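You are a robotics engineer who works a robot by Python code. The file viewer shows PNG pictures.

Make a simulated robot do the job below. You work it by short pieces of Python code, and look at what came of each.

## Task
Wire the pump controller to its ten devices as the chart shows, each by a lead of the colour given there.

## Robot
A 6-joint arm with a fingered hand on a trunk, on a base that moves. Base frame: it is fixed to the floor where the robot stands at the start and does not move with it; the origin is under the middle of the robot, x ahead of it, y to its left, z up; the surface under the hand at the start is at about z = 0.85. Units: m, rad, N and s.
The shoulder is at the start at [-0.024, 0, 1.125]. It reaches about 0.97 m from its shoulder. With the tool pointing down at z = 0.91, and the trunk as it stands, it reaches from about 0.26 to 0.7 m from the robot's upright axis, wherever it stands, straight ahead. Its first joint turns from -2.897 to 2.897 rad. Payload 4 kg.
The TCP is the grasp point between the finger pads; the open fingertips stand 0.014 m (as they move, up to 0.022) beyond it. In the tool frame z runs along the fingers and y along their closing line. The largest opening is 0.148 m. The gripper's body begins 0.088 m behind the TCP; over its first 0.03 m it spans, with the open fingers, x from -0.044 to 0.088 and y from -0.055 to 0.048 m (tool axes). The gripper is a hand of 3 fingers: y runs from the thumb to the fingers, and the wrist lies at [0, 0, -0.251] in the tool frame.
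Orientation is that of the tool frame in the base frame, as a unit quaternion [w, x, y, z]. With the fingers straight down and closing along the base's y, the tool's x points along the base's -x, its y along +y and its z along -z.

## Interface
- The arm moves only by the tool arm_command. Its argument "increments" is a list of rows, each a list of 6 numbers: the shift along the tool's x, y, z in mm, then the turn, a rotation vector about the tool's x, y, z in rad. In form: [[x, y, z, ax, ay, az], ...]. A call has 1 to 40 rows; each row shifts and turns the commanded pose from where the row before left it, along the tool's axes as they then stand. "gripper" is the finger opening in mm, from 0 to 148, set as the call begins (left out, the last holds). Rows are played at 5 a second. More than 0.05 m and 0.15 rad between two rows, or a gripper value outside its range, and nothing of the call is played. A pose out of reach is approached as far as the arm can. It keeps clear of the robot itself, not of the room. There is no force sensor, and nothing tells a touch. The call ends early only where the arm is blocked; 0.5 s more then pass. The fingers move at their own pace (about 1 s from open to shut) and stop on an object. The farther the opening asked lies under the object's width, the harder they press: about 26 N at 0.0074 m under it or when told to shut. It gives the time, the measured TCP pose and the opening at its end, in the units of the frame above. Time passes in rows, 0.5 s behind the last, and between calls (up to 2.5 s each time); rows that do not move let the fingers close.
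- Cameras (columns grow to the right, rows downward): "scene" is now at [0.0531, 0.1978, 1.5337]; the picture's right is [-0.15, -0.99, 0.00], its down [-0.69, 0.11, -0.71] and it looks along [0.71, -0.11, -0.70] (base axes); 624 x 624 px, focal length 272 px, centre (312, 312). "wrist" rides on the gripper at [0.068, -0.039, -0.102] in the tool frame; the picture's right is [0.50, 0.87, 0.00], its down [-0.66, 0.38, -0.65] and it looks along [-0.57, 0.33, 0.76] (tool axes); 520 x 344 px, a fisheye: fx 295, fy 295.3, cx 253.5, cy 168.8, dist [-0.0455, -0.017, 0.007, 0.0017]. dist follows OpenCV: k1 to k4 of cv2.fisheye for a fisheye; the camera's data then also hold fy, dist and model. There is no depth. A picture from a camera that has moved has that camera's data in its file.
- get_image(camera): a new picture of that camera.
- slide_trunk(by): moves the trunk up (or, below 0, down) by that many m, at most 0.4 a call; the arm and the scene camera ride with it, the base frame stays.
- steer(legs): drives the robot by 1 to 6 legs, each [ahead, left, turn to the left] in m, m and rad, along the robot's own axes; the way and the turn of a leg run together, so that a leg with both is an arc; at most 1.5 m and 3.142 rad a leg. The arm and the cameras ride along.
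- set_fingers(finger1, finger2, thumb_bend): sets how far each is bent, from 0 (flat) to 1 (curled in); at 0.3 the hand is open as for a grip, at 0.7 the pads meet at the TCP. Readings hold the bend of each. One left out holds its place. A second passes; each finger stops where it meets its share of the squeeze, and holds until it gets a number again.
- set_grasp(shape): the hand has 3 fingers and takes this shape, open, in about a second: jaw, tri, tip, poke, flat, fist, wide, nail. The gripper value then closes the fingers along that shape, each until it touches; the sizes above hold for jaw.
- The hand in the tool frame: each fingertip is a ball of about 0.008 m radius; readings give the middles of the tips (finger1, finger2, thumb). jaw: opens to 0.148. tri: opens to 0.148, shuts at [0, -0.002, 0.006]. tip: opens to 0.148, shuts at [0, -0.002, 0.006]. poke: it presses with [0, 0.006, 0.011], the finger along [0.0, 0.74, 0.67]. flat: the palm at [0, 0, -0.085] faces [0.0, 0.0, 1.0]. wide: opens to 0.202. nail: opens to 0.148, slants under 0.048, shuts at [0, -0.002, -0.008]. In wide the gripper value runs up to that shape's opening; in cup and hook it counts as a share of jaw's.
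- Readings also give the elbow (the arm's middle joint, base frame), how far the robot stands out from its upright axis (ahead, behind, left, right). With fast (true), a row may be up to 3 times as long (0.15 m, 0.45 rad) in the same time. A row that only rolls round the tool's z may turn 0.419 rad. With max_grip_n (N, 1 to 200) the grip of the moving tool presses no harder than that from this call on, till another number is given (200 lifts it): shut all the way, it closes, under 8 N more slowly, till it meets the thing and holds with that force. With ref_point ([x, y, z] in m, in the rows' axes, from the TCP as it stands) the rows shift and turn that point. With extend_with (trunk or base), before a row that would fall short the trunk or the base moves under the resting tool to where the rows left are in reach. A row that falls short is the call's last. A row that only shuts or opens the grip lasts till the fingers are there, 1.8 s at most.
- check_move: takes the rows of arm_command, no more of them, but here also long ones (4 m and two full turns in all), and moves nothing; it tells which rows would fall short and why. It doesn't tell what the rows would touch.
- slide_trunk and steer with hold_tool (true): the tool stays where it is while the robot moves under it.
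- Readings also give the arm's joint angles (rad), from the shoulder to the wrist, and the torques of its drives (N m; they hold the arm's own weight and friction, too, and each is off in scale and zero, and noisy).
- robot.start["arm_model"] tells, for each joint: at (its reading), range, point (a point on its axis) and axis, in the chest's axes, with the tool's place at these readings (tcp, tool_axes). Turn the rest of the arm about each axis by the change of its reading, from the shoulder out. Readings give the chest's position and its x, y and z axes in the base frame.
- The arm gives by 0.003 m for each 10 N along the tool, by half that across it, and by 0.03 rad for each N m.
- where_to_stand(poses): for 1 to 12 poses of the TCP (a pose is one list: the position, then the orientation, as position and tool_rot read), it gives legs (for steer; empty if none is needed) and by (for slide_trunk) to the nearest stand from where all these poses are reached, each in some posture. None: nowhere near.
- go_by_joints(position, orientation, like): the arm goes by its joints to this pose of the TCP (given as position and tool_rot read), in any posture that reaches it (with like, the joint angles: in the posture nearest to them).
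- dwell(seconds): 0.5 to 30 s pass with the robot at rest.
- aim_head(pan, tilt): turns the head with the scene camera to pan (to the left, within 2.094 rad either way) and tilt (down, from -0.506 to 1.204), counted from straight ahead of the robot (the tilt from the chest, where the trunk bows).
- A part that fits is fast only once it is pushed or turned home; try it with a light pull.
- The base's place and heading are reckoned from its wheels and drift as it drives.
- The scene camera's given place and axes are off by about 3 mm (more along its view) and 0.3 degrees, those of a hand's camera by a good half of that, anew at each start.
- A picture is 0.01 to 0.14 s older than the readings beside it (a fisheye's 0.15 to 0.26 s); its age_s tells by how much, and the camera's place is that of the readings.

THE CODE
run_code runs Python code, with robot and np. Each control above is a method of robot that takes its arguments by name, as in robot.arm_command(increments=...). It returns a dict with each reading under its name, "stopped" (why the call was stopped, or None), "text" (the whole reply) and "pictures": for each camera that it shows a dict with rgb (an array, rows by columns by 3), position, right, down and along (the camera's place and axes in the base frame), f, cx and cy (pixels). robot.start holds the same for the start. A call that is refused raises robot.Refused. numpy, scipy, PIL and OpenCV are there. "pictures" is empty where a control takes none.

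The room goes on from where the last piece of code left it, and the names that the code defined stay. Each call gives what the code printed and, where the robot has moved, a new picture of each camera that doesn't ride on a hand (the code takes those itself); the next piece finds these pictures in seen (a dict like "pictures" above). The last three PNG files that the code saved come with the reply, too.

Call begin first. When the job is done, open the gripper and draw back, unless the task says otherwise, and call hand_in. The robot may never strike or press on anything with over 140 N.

Request:
begin()

```text
The code runs in /workdir/runs/start0.
time_s: 0.0
position: [0.3333, 0.0895, 1.3501]
tool_rot: [0.0, -0.001, 1.0, 0.0]
finger_gap: 0.148
shape: jaw
bend: [0.3, 0.3, 0.3]
fingertips: [[0.0717, 0.0405, 0.0057], [-0.0715, 0.0414, 0.006], [-0.0008, -0.0821, 0.0057]]
joint angles: [-0.297, -0.133, 0.0, 1.389, -0.04, 1.758, -1.283]
joint torques: [-0.9, -9.27, 0.29, -7.17, 0.04, 0.03, 0.0]
elbow: [0.0139, -0.0035, 1.5027]
trunk travel left (down, up): [-0.275, 0.042]
robot x, y, heading: [0.0011, -0.0013, -0.001]
stands out: [0.416, 0.278, 0.346, 0.26]
chest position: [-0.054, 0.0007, 1.1301]
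chest axes: [[0.9912, 0.0, -0.1322], [0.0, 1.0, 0.0], [0.1322, 0.0, 0.9912]]
head pan, tilt: [-0.15, 0.777]
at 0 s; pictures: scene
```

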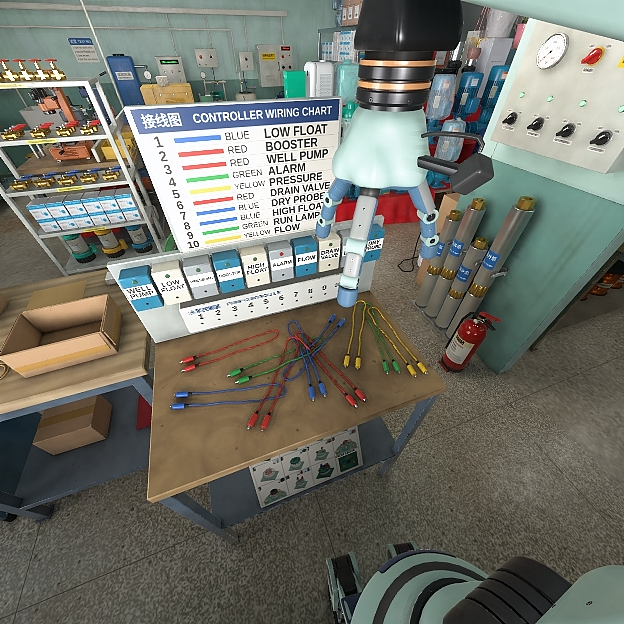

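```python
import numpy as np, cv2, time
from PIL import Image
print({k:v for k,v in robot.start.items() if k not in('pictures',)})
p=robot.start['pictures']['scene']
print({k:v for k,v in p.items() if k!='rgb'})
Image.fromarray(p['rgb']).crop((90,80,460,450)).resize((1480,1480),Image.LANCZOS).save('a.png')
w=robot.get_image(camera='wrist')
print(w.keys())
pw=w['pictures']['wrist']
print({k:v for k,v in pw.items() if k!='rgb'})
Image.fromarray(pw['rgb']).resize((1040,688),Image.LANCZOS).save('b.png')
```

```text
{'stopped': None, 'text': 'time_s: 0.0\nposition: [0.3333, 0.0895, 1.3501]\ntool_rot: [0.0, -0.001, 1.0, 0.0]\nfinger_gap: 0.148\nshape: jaw\nbend: [0.3, 0.3, 0.3]\nfingertips: [[0.0717, 0.0405, 0.0057], [-0.0715, 0.0414, 0.006], [-0.0008, -0.0821, 0.0057]]\njoint angles: [-0.297, -0.133, 0.0, 1.389, -0.04, 1.758, -1.283]\njoint torques: [-0.9, -9.27, 0.29, -7.17, 0.04, 0.03, 0.0]\nelbow: [0.0139, -0.0035, 1.5027]\ntrunk travel left (down, up): [-0.275, 0.042]\nrobot x, y, heading: [0.0011, -0.0013, -0.001]\nstands out: [0.416, 0.278, 0.346, 0.26]\nchest position: [-0.054, 0.0007, 1.1301]\nchest axes: [[0.9912, 0.0, -0.1322], [0.0, 1.0, 0.0], [0.1322, 0.0, 0.9912]]\nhead pan, tilt: [-0.15, 0.777]', 'time_s': 0.0, 'position': [0.3333, 0.0895, 1.3501], 'tool_rot': [0.0, -0.001, 1.0, 0.0], 'finger_gap': 0.148, 'shape': 'jaw', 'bend': [0.3, 0.3, 0.3], 'fingertips': [[0.0717, 0.0405, 0.0057], [-0.0715, 0.0414, 0.006], [-0.0008, -0.0821, 0.0057]], 'joint angles': [-0.297, -0.133, 0.0, 1.389, -0.04, 1.758, -1.283], 'joint torques': [-0.9, -9.27, 0.29, -7.17, 0.04, 0.03, 0.0], 'elbow': [0.0139, -0.0035, 1.5027], 'trunk travel left (down, up)': [-0.275, 0.042], 'robot x, y, heading': [0.0011, -0.0013, -0.001], 'stands out': [0.416, 0.278, 0.346, 0.26], 'chest position': [-0.054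, 0.0007, 1.1301], 'chest axes': [[0.9912, 0.0, -0.1322], [0.0, 1.0, 0.0], [0.1322, 0.0, 0.9912]], 'head pan, tilt': [-0.15, 0.777], 'arm_model': {'at': [-0.29723, -0.13212, 0.0, 1.38998, -0.03944, 1.75667, -1.28334], 'range': [[-2.86234, 2.86234], [-1.46608, 2.05949], [0.0, 0.0], [0.03491, 2.56563], [-2.86234, 2.86234], [-2.00713, 2.00713], [-3.00197, 3.00197]], 'point': [[0.03, 0.0, -0.1675], [0.03, 0.0, 0.0], [0.0159, -0.0043, 0.1113], [0.0189, -0.0034, 0.3761], [0.1083, 0.024, 0.4464], [0.3221, 0.0895, 0.5187], [0.3313, 0.0895, 0.4493]], 'axis': [[0.0, 0.0, -1.0], [-0.2929, 0.9562, 0.0], [0.0, 0.0, 0.0], [-0.2929, 0.9562, 0.0], [0.9097, 0.2786, 0.3079], [-0.281, 0.959, -0.0375], [0.1323, 0.0, -0.9912]], 'slides': [False, False, False, False, False, False, False], 'tcp': [0.3553, 0.0895, 0.2703], 'tool_axes': [[-0.9912, 0.0, -0.1323], [0.0, 1.0, 0.0], [0.1323, 0.0, -0.9912]]}}
{'position': array([0.0531, 0.1978, 1.5337]), 'right': array([-0.15  , -0.9887,  0.    ]), 'down': array([-0.6928,  0.1051, -0.7134]), 'along': array([ 0.7054, -0.107 , -0.7007]), 'f': 271.9, 'cx': 312.0, 'cy': 312.0, 'age_s': 0.031}
dict_keys(['stopped', 'text', 'taken', 'pictures'])
{'position': array([0.2668, 0.0492, 1.4525]), 'right': array([-0.4983,  0.867 , -0.0016]), 'down': array([0.6556, 0.378 , 0.6536]), 'along': array([ 0.5673,  0.3248, -0.7568]), 'f': 295.0, 'cx': 253.5, 'cy': 168.8, 'fy': 295.3, 'dist': array([-0.0455, -0.017 ,  0.007 ,  0.0017]), 'model': 'fisheye', 'age_s': 0.209}
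at 0 s; pictures: a.png, b.png
```

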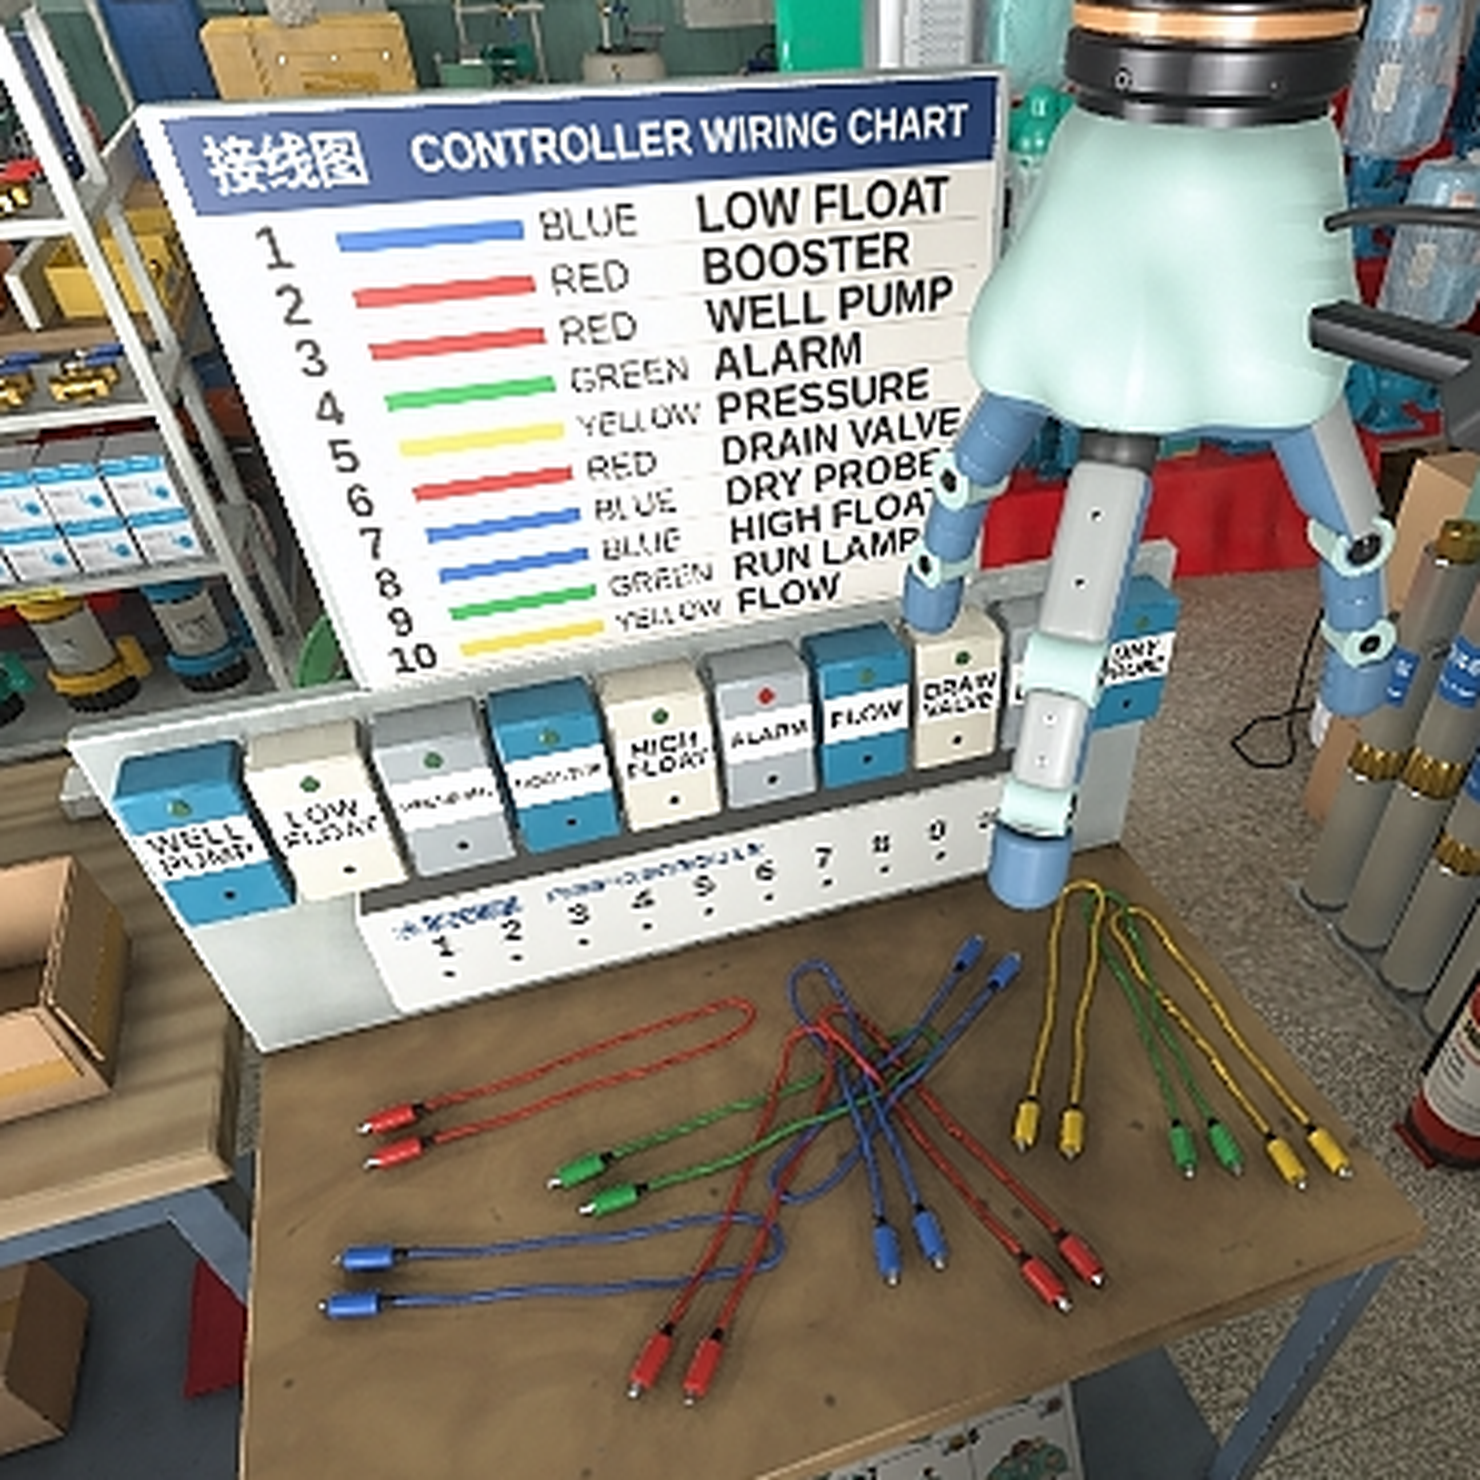

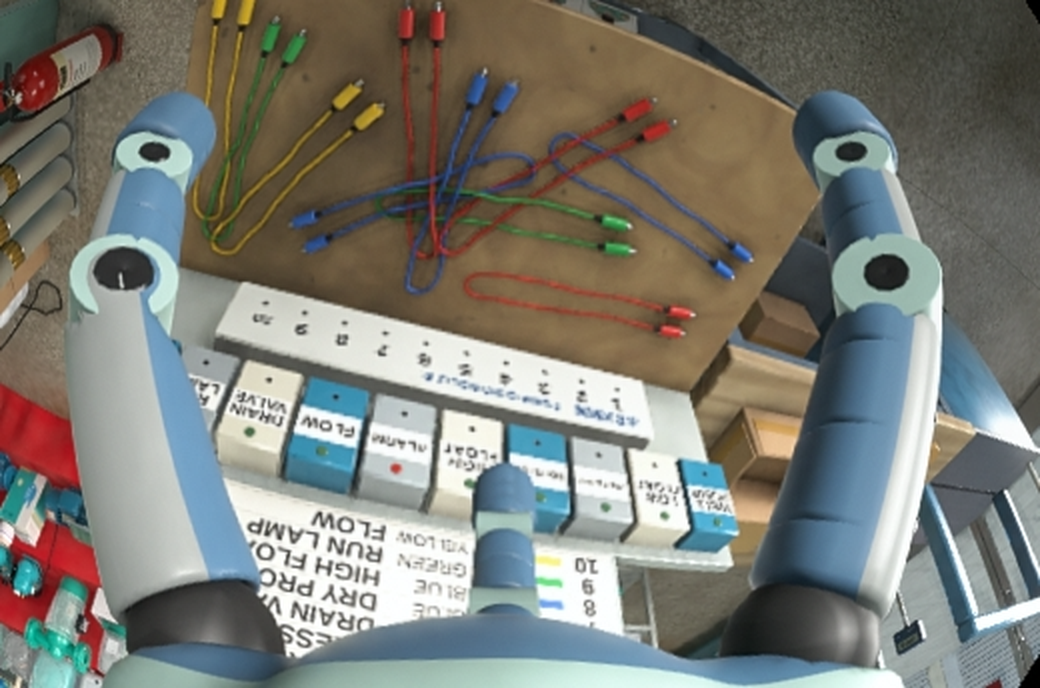

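```python
from scipy.spatial.transform import Rotation as Rot
np.set_printoptions(precision=4,suppress=True,linewidth=160)
def camR(p):
    M=np.array([p['right'],p['down'],p['along']],float).T
    u,s,vt=np.linalg.svd(M); return u@vt
def ray(p,uv):
    u,v=uv
    if p.get('model')=='fisheye':
        x=(u-p['cx'])/p['f']; y=(v-p['cy'])/p['fy']; td=np.hypot(x,y); k=p['dist']; t=td
        for i in range(20):
            t=td/(1+k[0]*t**2+k[1]*t**4+k[2]*t**6+k[3]*t**8)
        d=np.array([np.sin(t)*x/max(td,1e-9),np.sin(t)*y/max(td,1e-9),np.cos(t)])
    else:
        d=np.array([(u-p['cx'])/p['f'],(v-p['cy'])/p['f'],1.]); d/=np.linalg.norm(d)
    return camR(p)@d
def proj(p,X):
    X=np.asarray(X,float); c=(X-p['position'])@camR(p)
    if p.get('model')=='fisheye':
        r=np.hypot(c[...,0],c[...,1]); t=np.arctan2(r,c[...,2]); k=p['dist']
        td=t*(1+k[0]*t**2+k[1]*t**4+k[2]*t**6+k[3]*t**8); r=np.maximum(r,1e-9)
        return np.stack([p['cx']+p['f']*td*c[...,0]/r,p['cy']+p['fy']*td*c[...,1]/r],-1)
    return np.stack([p['cx']+p['f']*c[...,0]/c[...,2],p['cy']+p['f']*c[...,1]/c[...,2]],-1)
def onz(p,uv,z):
    d=ray(p,uv); return p['position']+d*(z-p['position'][2])/d[2]
def tri(obs):
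    A=np.zeros((3,3));b=np.zeros(3)
    for p,uv in obs:
        d=ray(p,uv);M=np.eye(3)-np.outer(d,d);A+=M;b+=M@p['position']
    X=np.linalg.solve(A,b)
    return X,[np.round(proj(p,X)-np.array(uv),1) for p,uv in obs]
p0=robot.start['pictures']['scene']; pw0=pw
def s(u,v): return (90+(u+.5)/4-.5,80+(v+.5)/4-.5)
def wv(u,v): return ((u+.5)/2-.5,(v+.5)/2-.5)
print('sock1',tri([(p0,s(449,973)),(pw0,wv(619,389))]))
print('sock5',tri([(p0,s(709,911)),(pw0,wv(465,352))]))
print('sock9',tri([(p0,s(940,856)),(pw0,wv(304,313))]))
print('well',tri([(p0,s(229,895)),(pw0,wv(704,474))]))
print('drain',tri([(p0,s(957,739)),(pw0,wv(268,379))]))
print('alarm',tri([(p0,s(772,778)),(pw0,wv(404,413))]))
print('redplug',tri([(p0,s(390,1118)),(pw0,wv(672,331))]))
print('redplug',tri([(p0,s(1080,1256)),(pw0,wv(406,25))]))
for n,uv in dict(FL=(148,500),FR=(446,389),BL=(156,343),BR=(370,291)).items(): print(n,onz(p0,uv,0.85))
```

```text
sock1 (array([0.6657, 0.4444, 0.9269]), [array([0.3, 0.4]), array([0. , 0.5])])
sock5 (array([0.7162, 0.2465, 0.9164]), [array([0.3, 0.4]), array([0.1, 0.7])])
sock9 (array([0.7599, 0.0456, 0.9142]), [array([0.1, 0.1]), array([0.1, 0.3])])
well (array([0.6522, 0.5566, 1.0364]), [array([0.2, 0.3]), array([0. , 0.3])])
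drain (array([0.7602, 0.0355, 1.0344]), [array([0.2, 0.3]), array([0.1, 0.5])])
alarm (array([0.7261, 0.1851, 1.0375]), [array([0.2, 0.4]), array([0. , 0.6])])
redplug (array([0.5978, 0.5017, 0.8456]), [array([0.2, 0.3]), array([0.1, 0.4])])
redplug (array([0.409 , 0.01  , 0.8425]), [array([0., 0.]), array([0., 0.])])
FL [0.2345 0.5196 0.85  ]
FR [ 0.3827 -0.2297  0.85  ]
BL [0.6759 0.6106 0.85  ]
BR [ 0.8229 -0.1475  0.85  ]
at 0 s; pictures: none, as the robot has not moved
```

```python
last=robot.start
def cmd(rows,**k):
    global last
    last=robot.arm_command(increments=[[float(x) for x in r] for r in rows],**k)
    if last['stopped']: print('STOPPED:',last['stopped'])
    return last
Z=[0]*6
def show(r=None):
    r=r or last
    print('t',r['time_s'],'pos',r['position'],'q',r['tool_rot'],'gap',r['finger_gap'],'bend',r['bend'],'\n tips',r['fingertips'],'\n j',r['joint angles'],'tq',r['joint torques'])
def wimg(): return robot.get_image(camera='wrist')['pictures']['wrist']
def simg(): return robot.get_image(camera='scene')['pictures']['scene']
ims=[];ims2=[]
for shape in ['jaw','tip','nail']:
    last=robot.set_grasp(shape=shape)
    for g in [60,40,25,15,0]:
        cmd([Z],gripper=g); print(shape,g,last['finger_gap'],last['bend'],last['fingertips'])
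        if g==25:
            ims.append(wimg()['rgb']); ims2.append(simg()['rgb'][100:330,300:500])
print(last['text']); print(last['pictures'].keys())
Image.fromarray(np.vstack(ims)).save('a.png')
Image.fromarray(np.hstack(ims2)).resize((1800,690),Image.LANCZOS).save('b.png')
```

```text
jaw 60 0.0607 [0.54, 0.54, 0.53] [[0.0313, 0.0177, 0.0057], [-0.0326, 0.0183, 0.0062], [0.0002, -0.0384, 0.0051]]
jaw 40 0.0392 [0.6, 0.6, 0.59] [[0.0225, 0.0131, 0.0061], [-0.0235, 0.013, 0.0059], [-0.0002, -0.0268, 0.0063]]
jaw 25 0.0247 [0.64, 0.64, 0.63] [[0.0168, 0.0097, 0.0058], [-0.0171, 0.0103, 0.0054], [0.0008, -0.0214, 0.0063]]
jaw 15 0.0155 [0.71, 0.71, 0.66] [[0.0065, 0.0029, 0.002], [-0.007, 0.0025, 0.0018], [0.0005, -0.0105, 0.0025]]
jaw 0 0.0 [0.71, 0.71, 0.7] [[0.0053, 0.0028, 0.0061], [-0.0055, 0.003, 0.0062], [-0.0006, -0.0072, 0.0061]]
tip 60 0.0593 [0.54, 0.54, 0.53] [[0.0313, 0.0188, 0.0059], [-0.0318, 0.0183, 0.0058], [-0.0008, -0.0382, 0.0064]]
tip 40 0.0405 [0.6, 0.6, 0.59] [[0.0227, 0.0125, 0.0049], [-0.0232, 0.0123, 0.0048], [-0.0002, -0.0274, 0.0062]]
tip 25 0.0253 [0.65, 0.65, 0.63] [[0.015, 0.0086, 0.0054], [-0.0163, 0.0093, 0.0054], [0.0004, -0.0193, 0.0043]]
tip 15 0.015 [0.67, 0.67, 0.66] [[0.0127, 0.0081, 0.0054], [-0.0116, 0.0068, 0.0051], [-0.0001, -0.0143, 0.0053]]
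tip 0 0.0 [0.7, 0.7, 0.7] [[0.0059, 0.0037, 0.0058], [-0.0053, 0.0038, 0.0057], [0.0001, -0.0061, 0.006]]
nail 60 0.0584 [0.56, 0.56, 0.46] [[0.0324, 0.0175, -0.0015], [-0.0326, 0.0182, -0.0011], [0.0005, -0.038, -0.0006]]
nail 40 0.0387 [0.64, 0.64, 0.52] [[0.024, 0.0143, -0.0081], [-0.0242, 0.0133, -0.0075], [0.0, -0.0279, -0.0088]]
nail 25 0.0228 [0.71, 0.71, 0.57] [[0.0136, 0.0087, -0.0099], [-0.0141, 0.0081, -0.0095], [-0.0002, -0.02, -0.0092]]
nail 15 0.0142 [0.72, 0.72, 0.59] [[0.0122, 0.0074, -0.0096], [-0.0125, 0.0069, -0.0091], [-0.0004, -0.0143, -0.0085]]
nail 0 0.0003 [0.74, 0.74, 0.64] [[0.0072, 0.0037, -0.0072], [-0.0065, 0.004, -0.0068], [0.0006, -0.0072, -0.0068]]
time_s: 24.1
position: [0.3333, 0.0895, 1.3501]
tool_rot: [0.0, -0.001, 1.0, 0.0]
finger_gap: 0.0003
shape: nail
bend: [0.74, 0.74, 0.64]
fingertips: [[0.0072, 0.0037, -0.0072], [-0.0065, 0.004, -0.0068], [0.0006, -0.0072, -0.0068]]
joint angles: [-0.297, -0.133, 0.0, 1.389, -0.04, 1.758, -1.283]
joint torques: [-1.14, -8.96, 0.32, -7.38, 0.1, 0.03, 0.05]
elbow: [0.0139, -0.0035, 1.5027]
joints allow a turn about the tool's z of: [4.189, -1.571]
trunk travel left (down, up): [-0.275, 0.042]
robot x, y, heading: [0.0011, -0.0013, -0.001]
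stands out: [0.392, 0.278, 0.346, 0.26]
chest position: [-0.054, 0.0007, 1.1301]
chest axes: [[0.9912, 0.0, -0.1322], [0.0, 1.0, 0.0], [0.1322, 0.0, 0.9912]]
head pan, tilt: [-0.15, 0.777]
dict_keys([])
at 24 s; pictures: scene, a.png, b.png
```

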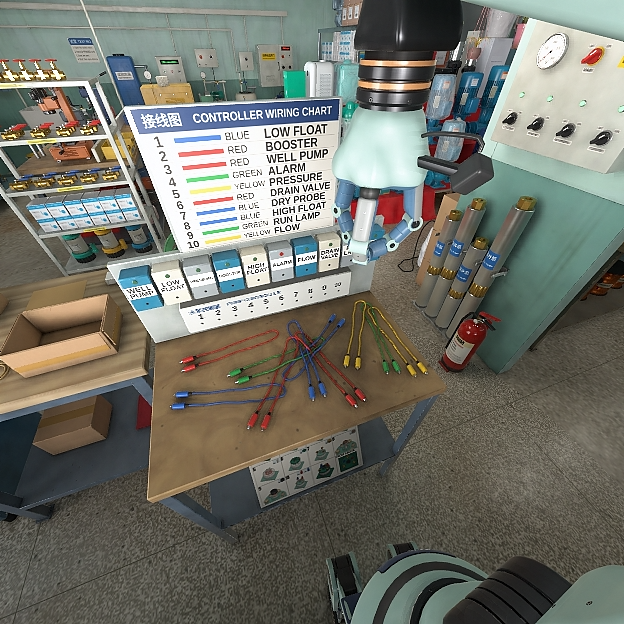

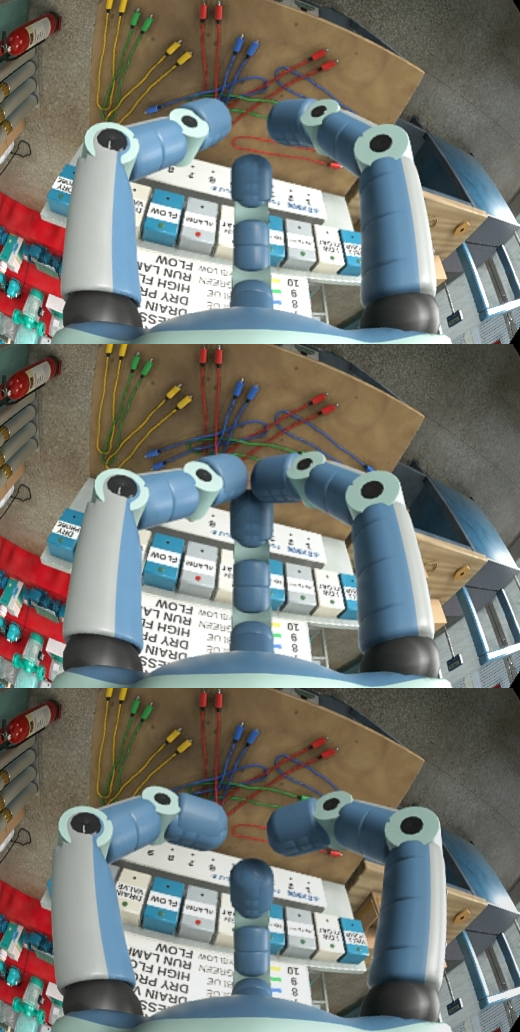

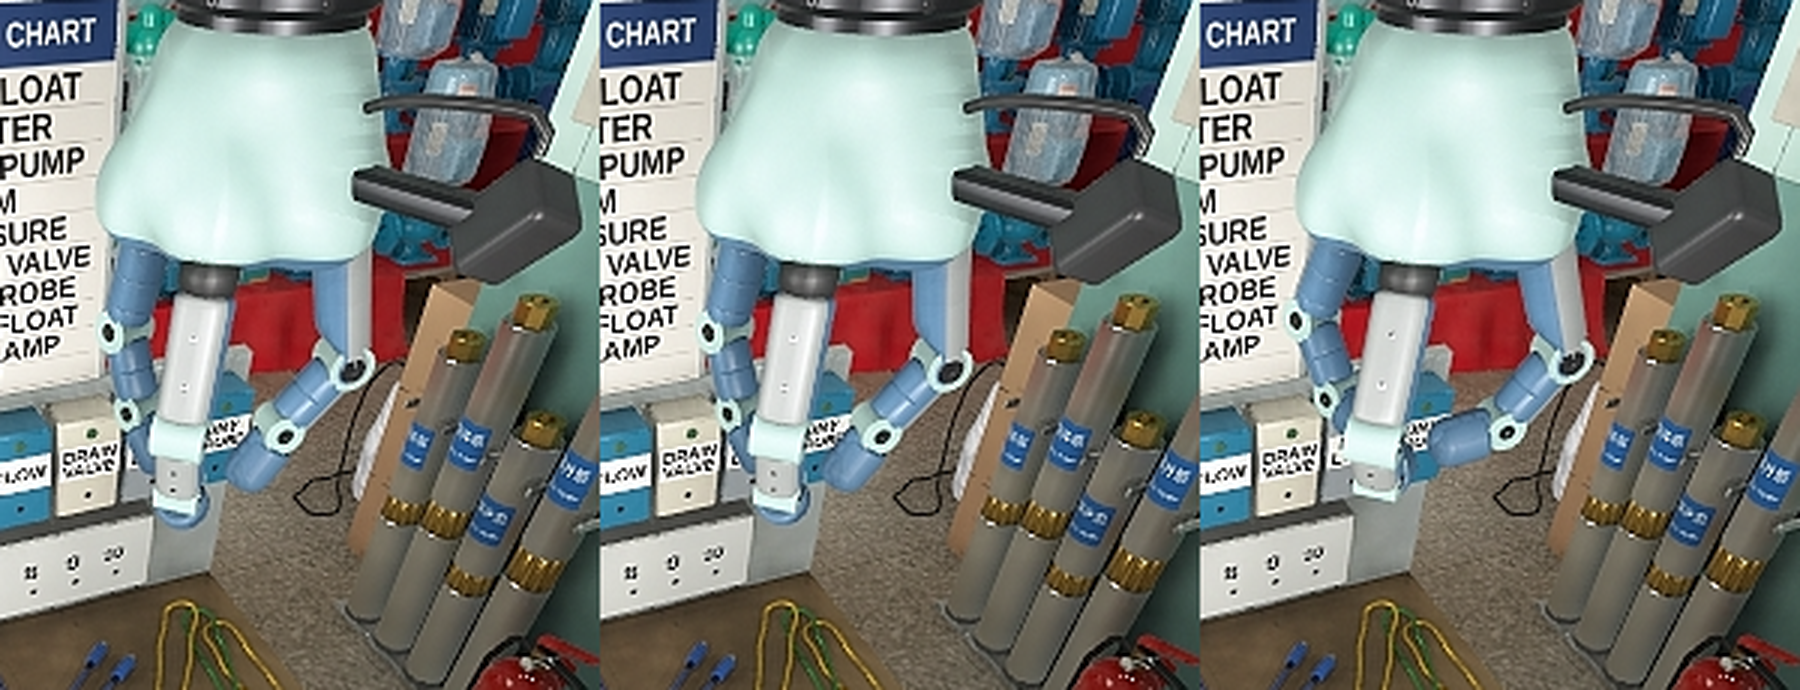

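```python
def q2R(q): return Rot.from_quat([q[1],q[2],q[3],q[0]]).as_matrix()
def R2q(R):
    q=Rot.from_matrix(R).as_quat(); return [float(q[3]),float(q[0]),float(q[1]),float(q[2])]
def pose(r=None):
    r=r or last; return np.array(r['position'],float),q2R(r['tool_rot'])
AM=robot.start['arm_model']
A_at=np.array(AM['at']);A_pt=np.array(AM['point']);A_ax=np.array(AM['axis']);A_rg=np.array(AM['range'])
for i in range(7):
    if i!=2: A_ax[i]/=np.linalg.norm(A_ax[i])
A_tcp=np.array(AM['tcp']);A_R=np.array(AM['tool_axes']).T
def chest(r=None):
    r=r or last; C=np.array(r['chest axes'],float).T; u,s_,vt=np.linalg.svd(C); return np.array(r['chest position'],float),u@vt
def rodr(a,t):
    K=np.array([[0,-a[2],a[1]],[a[2],0,-a[0]],[-a[1],a[0],0]]); return np.eye(3)+np.sin(t)*K+(1-np.cos(t))*K@K
JI=[0,1,3,4,5,6]
def fk(q,ch=None,full=False):
    cp_,cR_=ch or chest()
    R=cR_.copy();t=cp_.copy();pts=[];axs=[]
    for i in JI:
        pts.append(R@A_pt[i]+t);axs.append(R@A_ax[i])
        Ri=rodr(A_ax[i],q[i]-A_at[i]); t=t+R@(A_pt[i]-Ri@A_pt[i]); R=R@Ri
    P=R@A_tcp+t;RR=R@A_R
    return (P,RR,np.array(pts),np.array(axs)) if full else (P,RR)
def ik(P,R,q0,ch=None,it=60):
    q=np.array(q0,float);ch=ch or chest()
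    for k in range(it):
        p,r,pts,axs=fk(q,ch,True)
        e=np.r_[P-p,0.25*Rot.from_matrix(R@r.T).as_rotvec()]
        if np.linalg.norm(e)<2e-5: break
        J=np.vstack([np.cross(axs,p-pts).T,0.25*axs.T])
        dq=J.T@np.linalg.solve(J@J.T+1e-5*np.eye(6),e)
        m=np.abs(dq).max()
        if m>0.3:dq*=0.3/m
        q[JI]+=dq; q=np.clip(q,A_rg[:,0],A_rg[:,1])
    return q,np.linalg.norm(e)
print(fk(np.array(last['joint angles'])),pose())
print(fk(np.array(last['joint angles']),full=True)[2])
# wrist cam in tool frame
def camtool(p,r=None):
    P,R=pose(r); d=dict(p); d['position']=R.T@(p['position']-P)
    for k in('right','down','along'): d[k]=R.T@p[k]
    return d
CT=camtool(pw0,robot.start); print({k:v for k,v in CT.items() if k!='rgb'})
def onplane(p,uv,nrm,d0):
    d=ray(p,uv); nrm=np.array(nrm,float); return p['position']+d*(d0-nrm@p['position'])/(nrm@d)
for nm,uvs in dict(jaw25=[(118,143),(189,121)],nail25=[(85,824-688),(162,798-688)]).items():
    print(nm,'thumb',[onplane(CT,uv,[1,0,0],0.009) for uv in uvs])
n1=np.array([0.5,-0.866,0]);r1=np.array([0.866,0.5,0])
for nm,uvs in dict(jaw25=[(380,146),(319,112)],nail25=[(410,829-688),(335,804-688)]).items():
    X=[onplane(CT,uv,n1,0.009) for uv in uvs]; print(nm,'f1',[(round(x@r1,4),round(x[2],4)) for x in X])
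last=robot.set_grasp(shape='jaw')
cmd([Z,Z,Z],gripper=16); cmd([Z,Z,Z]); show()
w=wimg(); Image.fromarray(w['rgb']).resize((1560,1032),Image.LANCZOS).save('a.png')
sc=simg(); Image.fromarray(sc['rgb'][130:310,310:490]).resize((1080,1080),Image.LANCZOS).save('b.png')
```

```text
(array([0.3336, 0.0899, 1.3517]), array([[-1.    ,  0.0007,  0.0008],
       [ 0.0007,  1.    , -0.0004],
       [-0.0008, -0.0004, -1.    ]])) (array([0.3333, 0.0895, 1.3501]), array([[-1.   , -0.002,  0.   ],
       [-0.002,  1.   ,  0.   ],
       [-0.   ,  0.   , -1.   ]]))
[[-0.0464  0.0007  0.9601]
 [-0.0243  0.0007  1.1261]
 [ 0.0141 -0.0028  1.5004]
 [ 0.112   0.0245  1.5585]
 [ 0.3334  0.09    1.6023]
 [ 0.3334  0.0899  1.5323]]
{'position': array([ 0.0666, -0.0402, -0.1024]), 'right': array([0.4966, 0.868 , 0.0016]), 'down': array([-0.6564,  0.3767, -0.6536]), 'along': array([-0.5679,  0.3237,  0.7568]), 'f': 295.0, 'cx': 253.5, 'cy': 168.8, 'fy': 295.3, 'dist': array([-0.0455, -0.017 ,  0.007 ,  0.0017]), 'model': 'fisheye', 'age_s': 0.209}
jaw25 thumb [array([ 0.009 , -0.0515, -0.04  ]), array([ 0.009 , -0.0336, -0.015 ])]
nail25 thumb [array([ 0.009 , -0.0613, -0.0428]), array([ 0.009 , -0.044 , -0.0156])]
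jaw25 f1 [(np.float64(0.0457), np.float64(-0.0378)), (np.float64(0.0316), np.float64(-0.007))]
nail25 f1 [(np.float64(0.0545), np.float64(-0.041)), (np.float64(0.0366), np.float64(-0.014))]
t 28.7 pos [0.3333, 0.0895, 1.3501] q [0.0, -0.001, 1.0, 0.0] gap 0.0159 bend [0.66, 0.66, 0.66] 
 tips [[0.0143, 0.0067, 0.0055], [-0.0132, 0.0076, 0.0064], [-0.0002, -0.0167, 0.0053]] 
 j [-0.297, -0.133, 0.0, 1.389, -0.04, 1.756, -1.283] tq [-0.96, -9.33, 0.38, -6.92, 0.06, 0.0, 0.02]
at 29 s; pictures: scene, a.png, b.png
```

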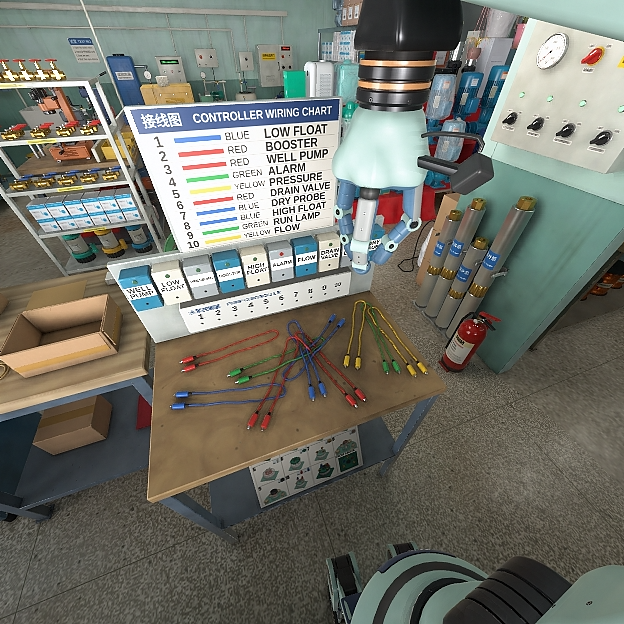

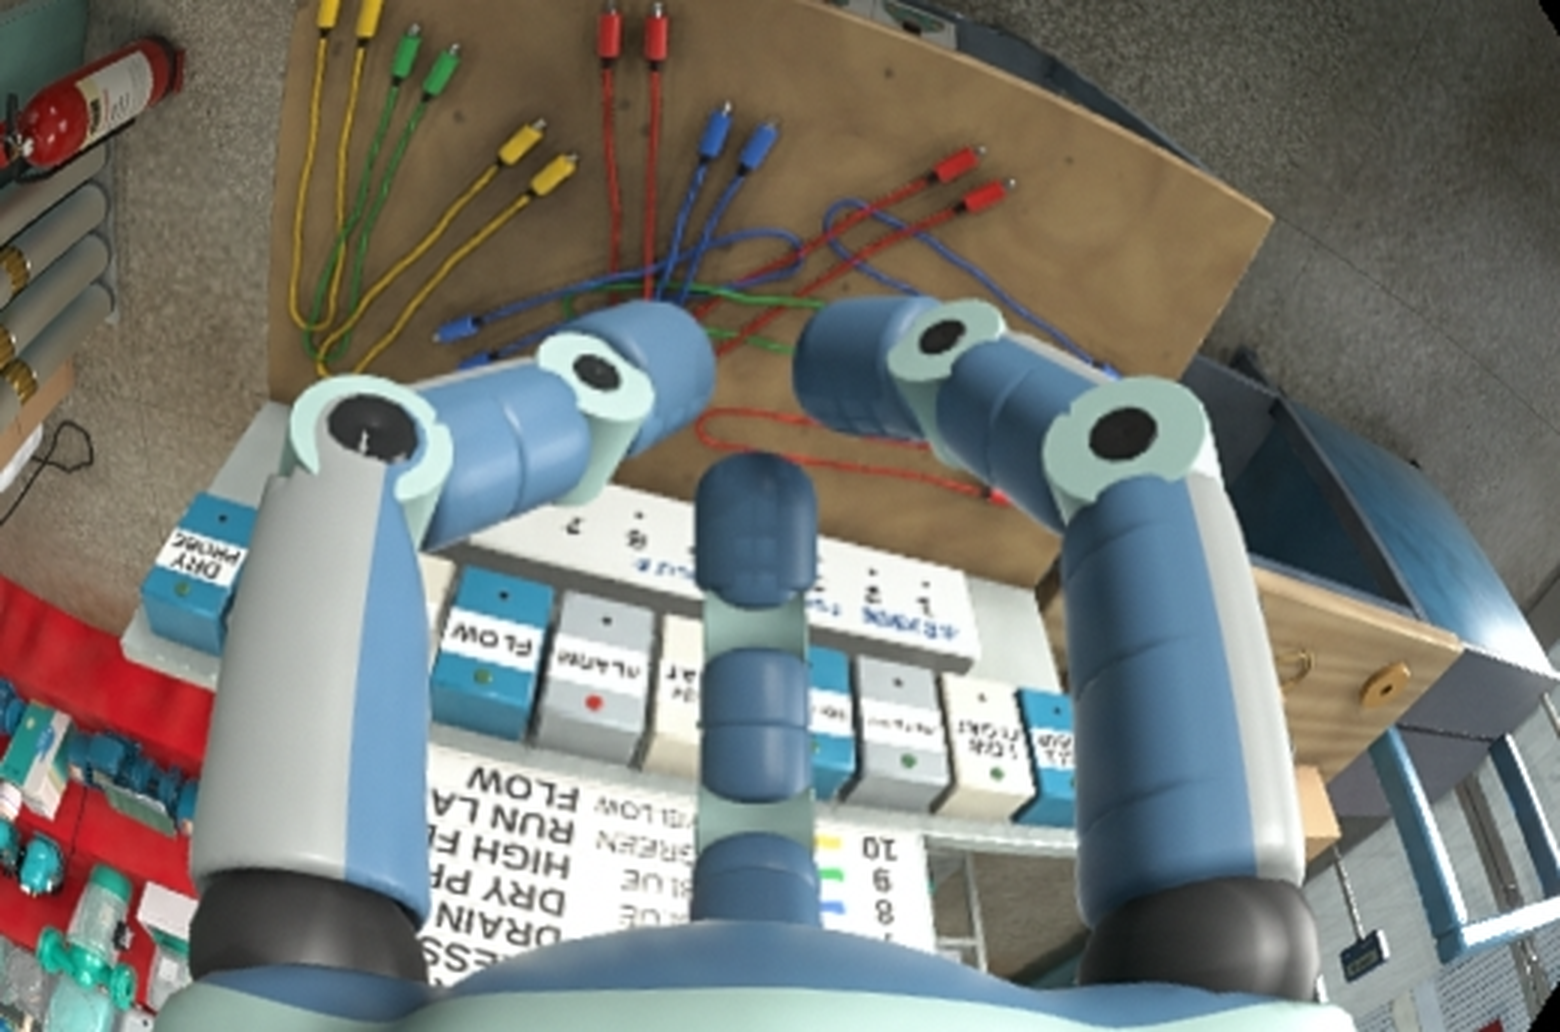

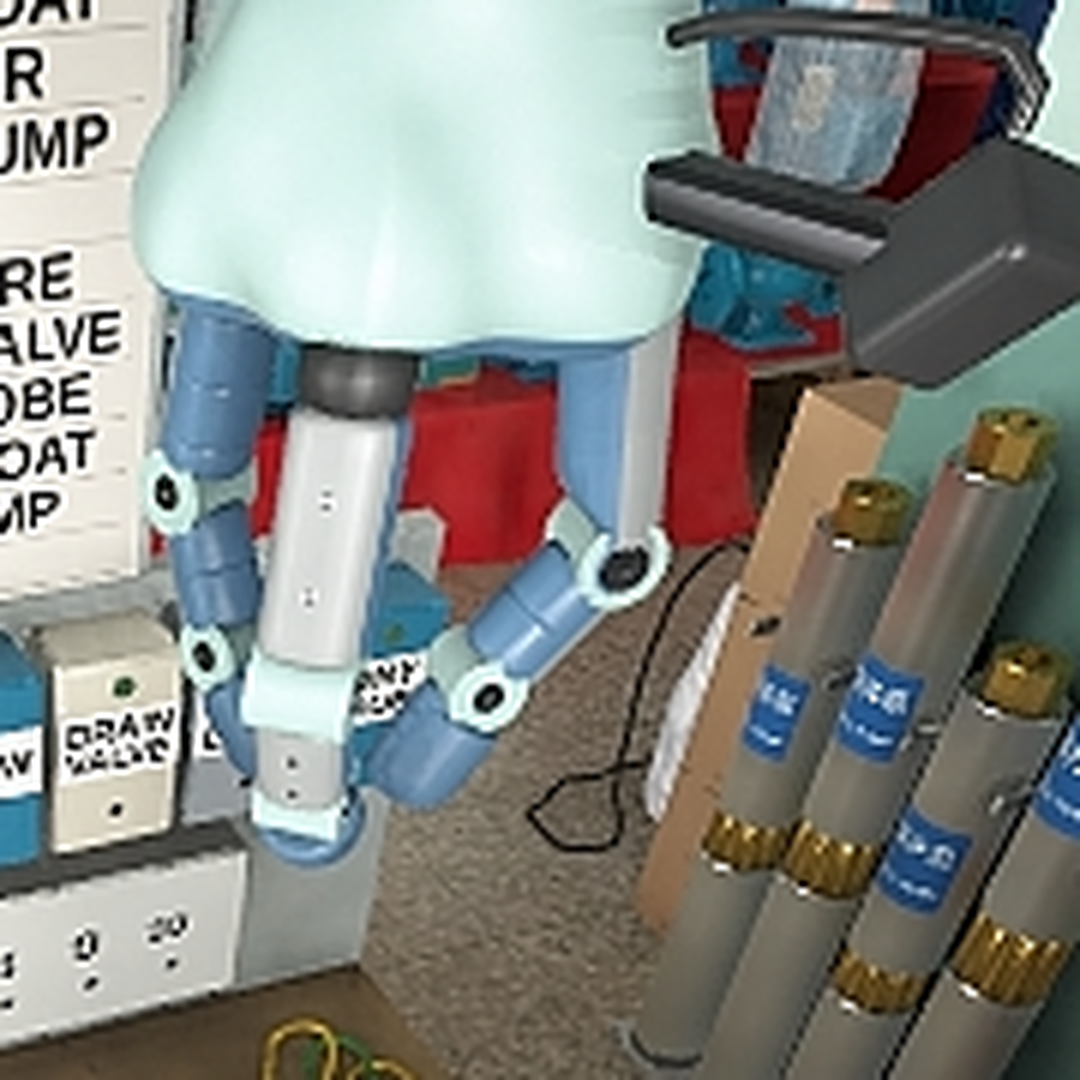

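```python
CP,CR=pose()
CR=np.diag([-1.,1,-1])
def rows_to(P0,R0,P1,R1,step=0.03,astep=0.12):
    rv=Rot.from_matrix(R0.T@R1).as_rotvec(); n=int(max(1,np.ceil(np.linalg.norm(P1-P0)/step),np.ceil(np.linalg.norm(rv)/astep)))
    rows=[];R=R0.copy();dP=(P1-P0)/n;dR=Rot.from_rotvec(rv/n).as_matrix()
    for i in range(n):
        rows.append(np.r_[R.T@dP*1000,rv/n]); R=R@dR
    return rows
def go(P,R=None,step=0.03,astep=0.12,settle=1,quiet=False,**k):
    global CP,CR
    P=np.array(P,float);R=CR if R is None else R
    rows=rows_to(CP,CR,P,R,step,astep)+[Z]*settle
    for i in range(0,len(rows),40):
        cmd(rows[i:i+40],**k)
        if last['stopped']:
            CP,CR=pose(); print(last['text']); raise RuntimeError('stopped')
    CP,CR=P.copy(),R.copy()
    p,r=pose()
    if not quiet: print('at',p,'err mm',np.round((p-CP)*1000,1),'rot mrad',np.round(Rot.from_matrix(r@CR.T).as_rotvec()*1000,1),'j',last['joint angles'])
def pathcheck(wps,q0=None,P0=None,R0=None,ch=None,verbose=True):
    q=np.array(last['joint angles'] if q0 is None else q0,float);P0=CP if P0 is None else P0;R0=CR if R0 is None else R0
    ok=True;qs=[]
    for P1,R1 in wps:
        P1=np.array(P1,float)
        rv=Rot.from_matrix(R0.T@R1).as_rotvec(); n=int(max(1,np.ceil(np.linalg.norm(P1-P0)/0.03),np.ceil(np.linalg.norm(rv)/0.12)))
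        worst=0;jump=0
        for i in range(1,n+1):
            q2,e=ik(P0+(P1-P0)*i/n,R0@Rot.from_rotvec(rv*i/n).as_matrix(),q,ch); worst=max(worst,e);jump=max(jump,np.abs(q2-q).max());q=q2;qs.append(q)
        if verbose: print('wp',P1,'q',np.round(q,2),'err %.4f jump %.2f'%(worst,jump))
        ok&=worst<1e-3;P0,R0=P1,R1
    return ok,np.array(qs)
def Rz(a): return Rot.from_rotvec([0,0,a]).as_matrix()
def Ry(a): return Rot.from_rotvec([0,a,0]).as_matrix()
def Rx(a): return Rot.from_rotvec([a,0,0]).as_matrix()
D=np.pi/180
DOWN=np.diag([-1.,1,-1])
LOG=[]
def snap(name=None,sc=2):
    w=wimg(); w['r']=dict(last); w['CP']=CP.copy(); w['CR']=CR.copy(); LOG.append(w)
    if name: Image.fromarray(w['rgb']).resize((520*sc,344*sc),Image.LANCZOS).save(name)
    print('snap',len(LOG)-1,'cam in tool',camtool(w)['position'])
    return w
cmd([Z],gripper=148)
R1=Rz(41*D)@DOWN
pathcheck([([0.45,0.2,1.1],R1),([0.45,0.25,0.95],R1)])
go([0.45,0.2,1.1],R1,settle=2); snap('a.png')
go([0.40,0.28,0.93],R1,settle=2); snap('b.png',3)
```

```text
wp [0.45 0.2  1.1 ] q [-0.42  0.28  0.    1.58 -0.06  1.16 -1.84] err 0.0000 jump 0.07
wp [0.45 0.25 0.95] q [-0.5   0.52  0.    1.67 -0.08  0.84 -1.74] err 0.0000 jump 0.06
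at [0.4511 0.2008 1.0993] err mm [ 1.1  0.8 -0.7] rot mrad [-1.2 -2.6 -2.5] j [-0.429, 0.29, 0.0, 1.573, -0.063, 1.159, -1.834]
snap 0 cam in tool [ 0.0669 -0.0397 -0.1027]
at [0.4003 0.2819 0.9321] err mm [0.3 1.9 2.1] rot mrad [-3.7 -1.4 -2.5] j [-0.599, 0.501, 0.0, 1.782, -0.115, 0.752, -1.606]
snap 1 cam in tool [ 0.0683 -0.0407 -0.1033]
at 35 s; pictures: scene, a.png, b.png
```

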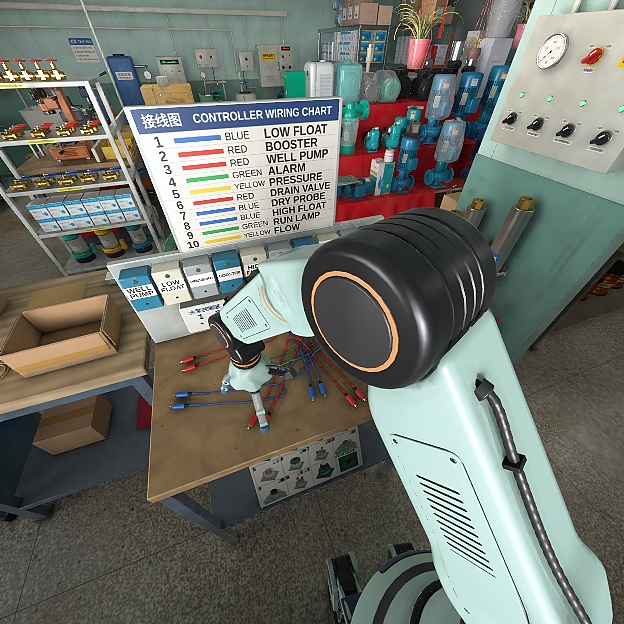

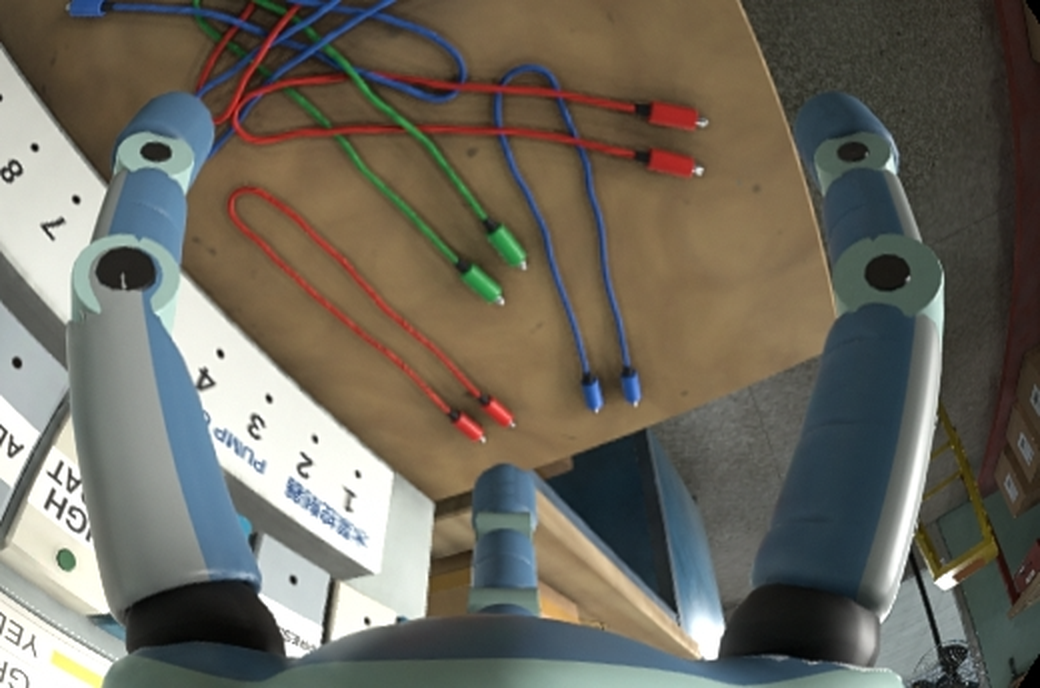

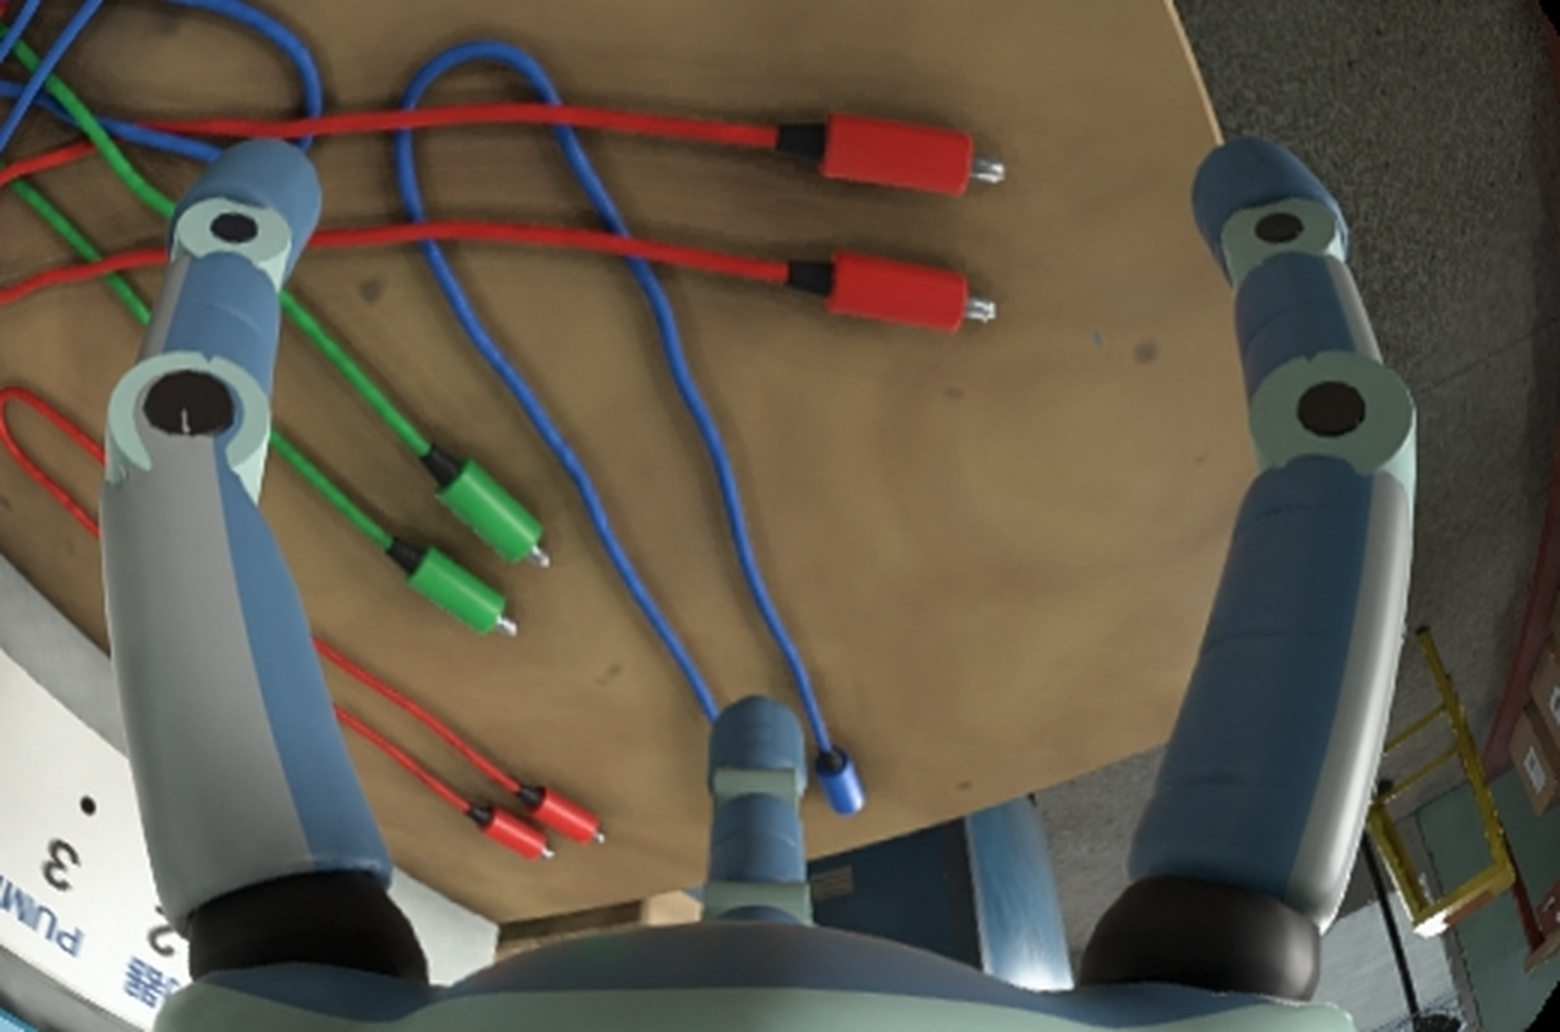

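```python
def u3(u,v,s=3): return ((u+.5)/s-.5,(v+.5)/s-.5)
A,B=LOG[0],LOG[1]
for nm,a,b in [('tip r1',(708,124),(1004,171)),('tip r2',(704,172),(995,311)),('relief r1',(636,108),(778,136)),('relief r2',(635,155),(787,272)),('spot',(472,153),(372,290)),('spot2',(756,188),(1145,351)),('gtip',(524,268),(546,564)),('sock3',(269,399),(88,804))]:
    print(nm,tri([(A,u3(*a,2)),(B,u3(*b))]))
z=0.858
for uv in [(778,136),(826,146),(970,165),(1004,171),(900,123),(893,188),(987,157),(985,181)]: print(uv,onz(B,u3(*uv),z))
Image.fromarray(B['rgb'][20:130,240:350]).resize((1100,1100),Image.BICUBIC).save('a.png')
for w in LOG: 
    print(w['CR'].T@(w['position']-w['CP']), w['CR'].T@camR(w))
```

```text
tip r1 (array([0.3457, 0.2784, 0.8586]), [array([ 0. , -0.1]), array([-0.1,  0.2])])
tip r2 (array([0.3548, 0.3117, 0.8587]), [array([-0.1, -0.1]), array([0.1, 0.1])])
relief r1 (array([0.3892, 0.2569, 0.8581]), [array([-0. ,  0.3]), array([ 0.1, -0.6])])
relief r2 (array([0.3975, 0.2874, 0.8593]), [array([0. , 0.1]), array([-0.1, -0.2])])
spot (array([0.497 , 0.2587, 0.8484]), [array([0. , 0.1]), array([-0. , -0.2])])
spot2 (array([0.3186, 0.3341, 0.8572]), [array([ 0.1, -0. ]), array([-0.2,  0. ])])
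gtip (array([0.4919, 0.3509, 0.8565]), [array([0.4, 0.6]), array([-0.7, -1. ])])
sock3 (array([0.6818, 0.3437, 0.9337]), [array([0. , 0.1]), array([-0.1, -0.1])])
(778, 136) [0.3894 0.2573 0.858 ]
(826, 146) [0.3807 0.2625 0.858 ]
(970, 165) [0.3525 0.2752 0.858 ]
(1004, 171) [0.3455 0.2785 0.858 ]
(900, 123) [0.3645 0.262  0.858 ]
(893, 188) [0.3699 0.2759 0.858 ]
(987, 157) [0.3485 0.2743 0.858 ]
(985, 181) [0.3502 0.2797 0.858 ]
[ 0.0658 -0.0394 -0.102 ] [[ 0.4985 -0.6564 -0.5662]
 [ 0.8669  0.3797  0.323 ]
 [ 0.003  -0.6519  0.7583]]
[ 0.0668 -0.0389 -0.1056] [[ 0.4985 -0.6569 -0.5656]
 [ 0.8669  0.3792  0.3237]
 [ 0.0018 -0.6517  0.7585]]
at 35 s; pictures: a.png
```

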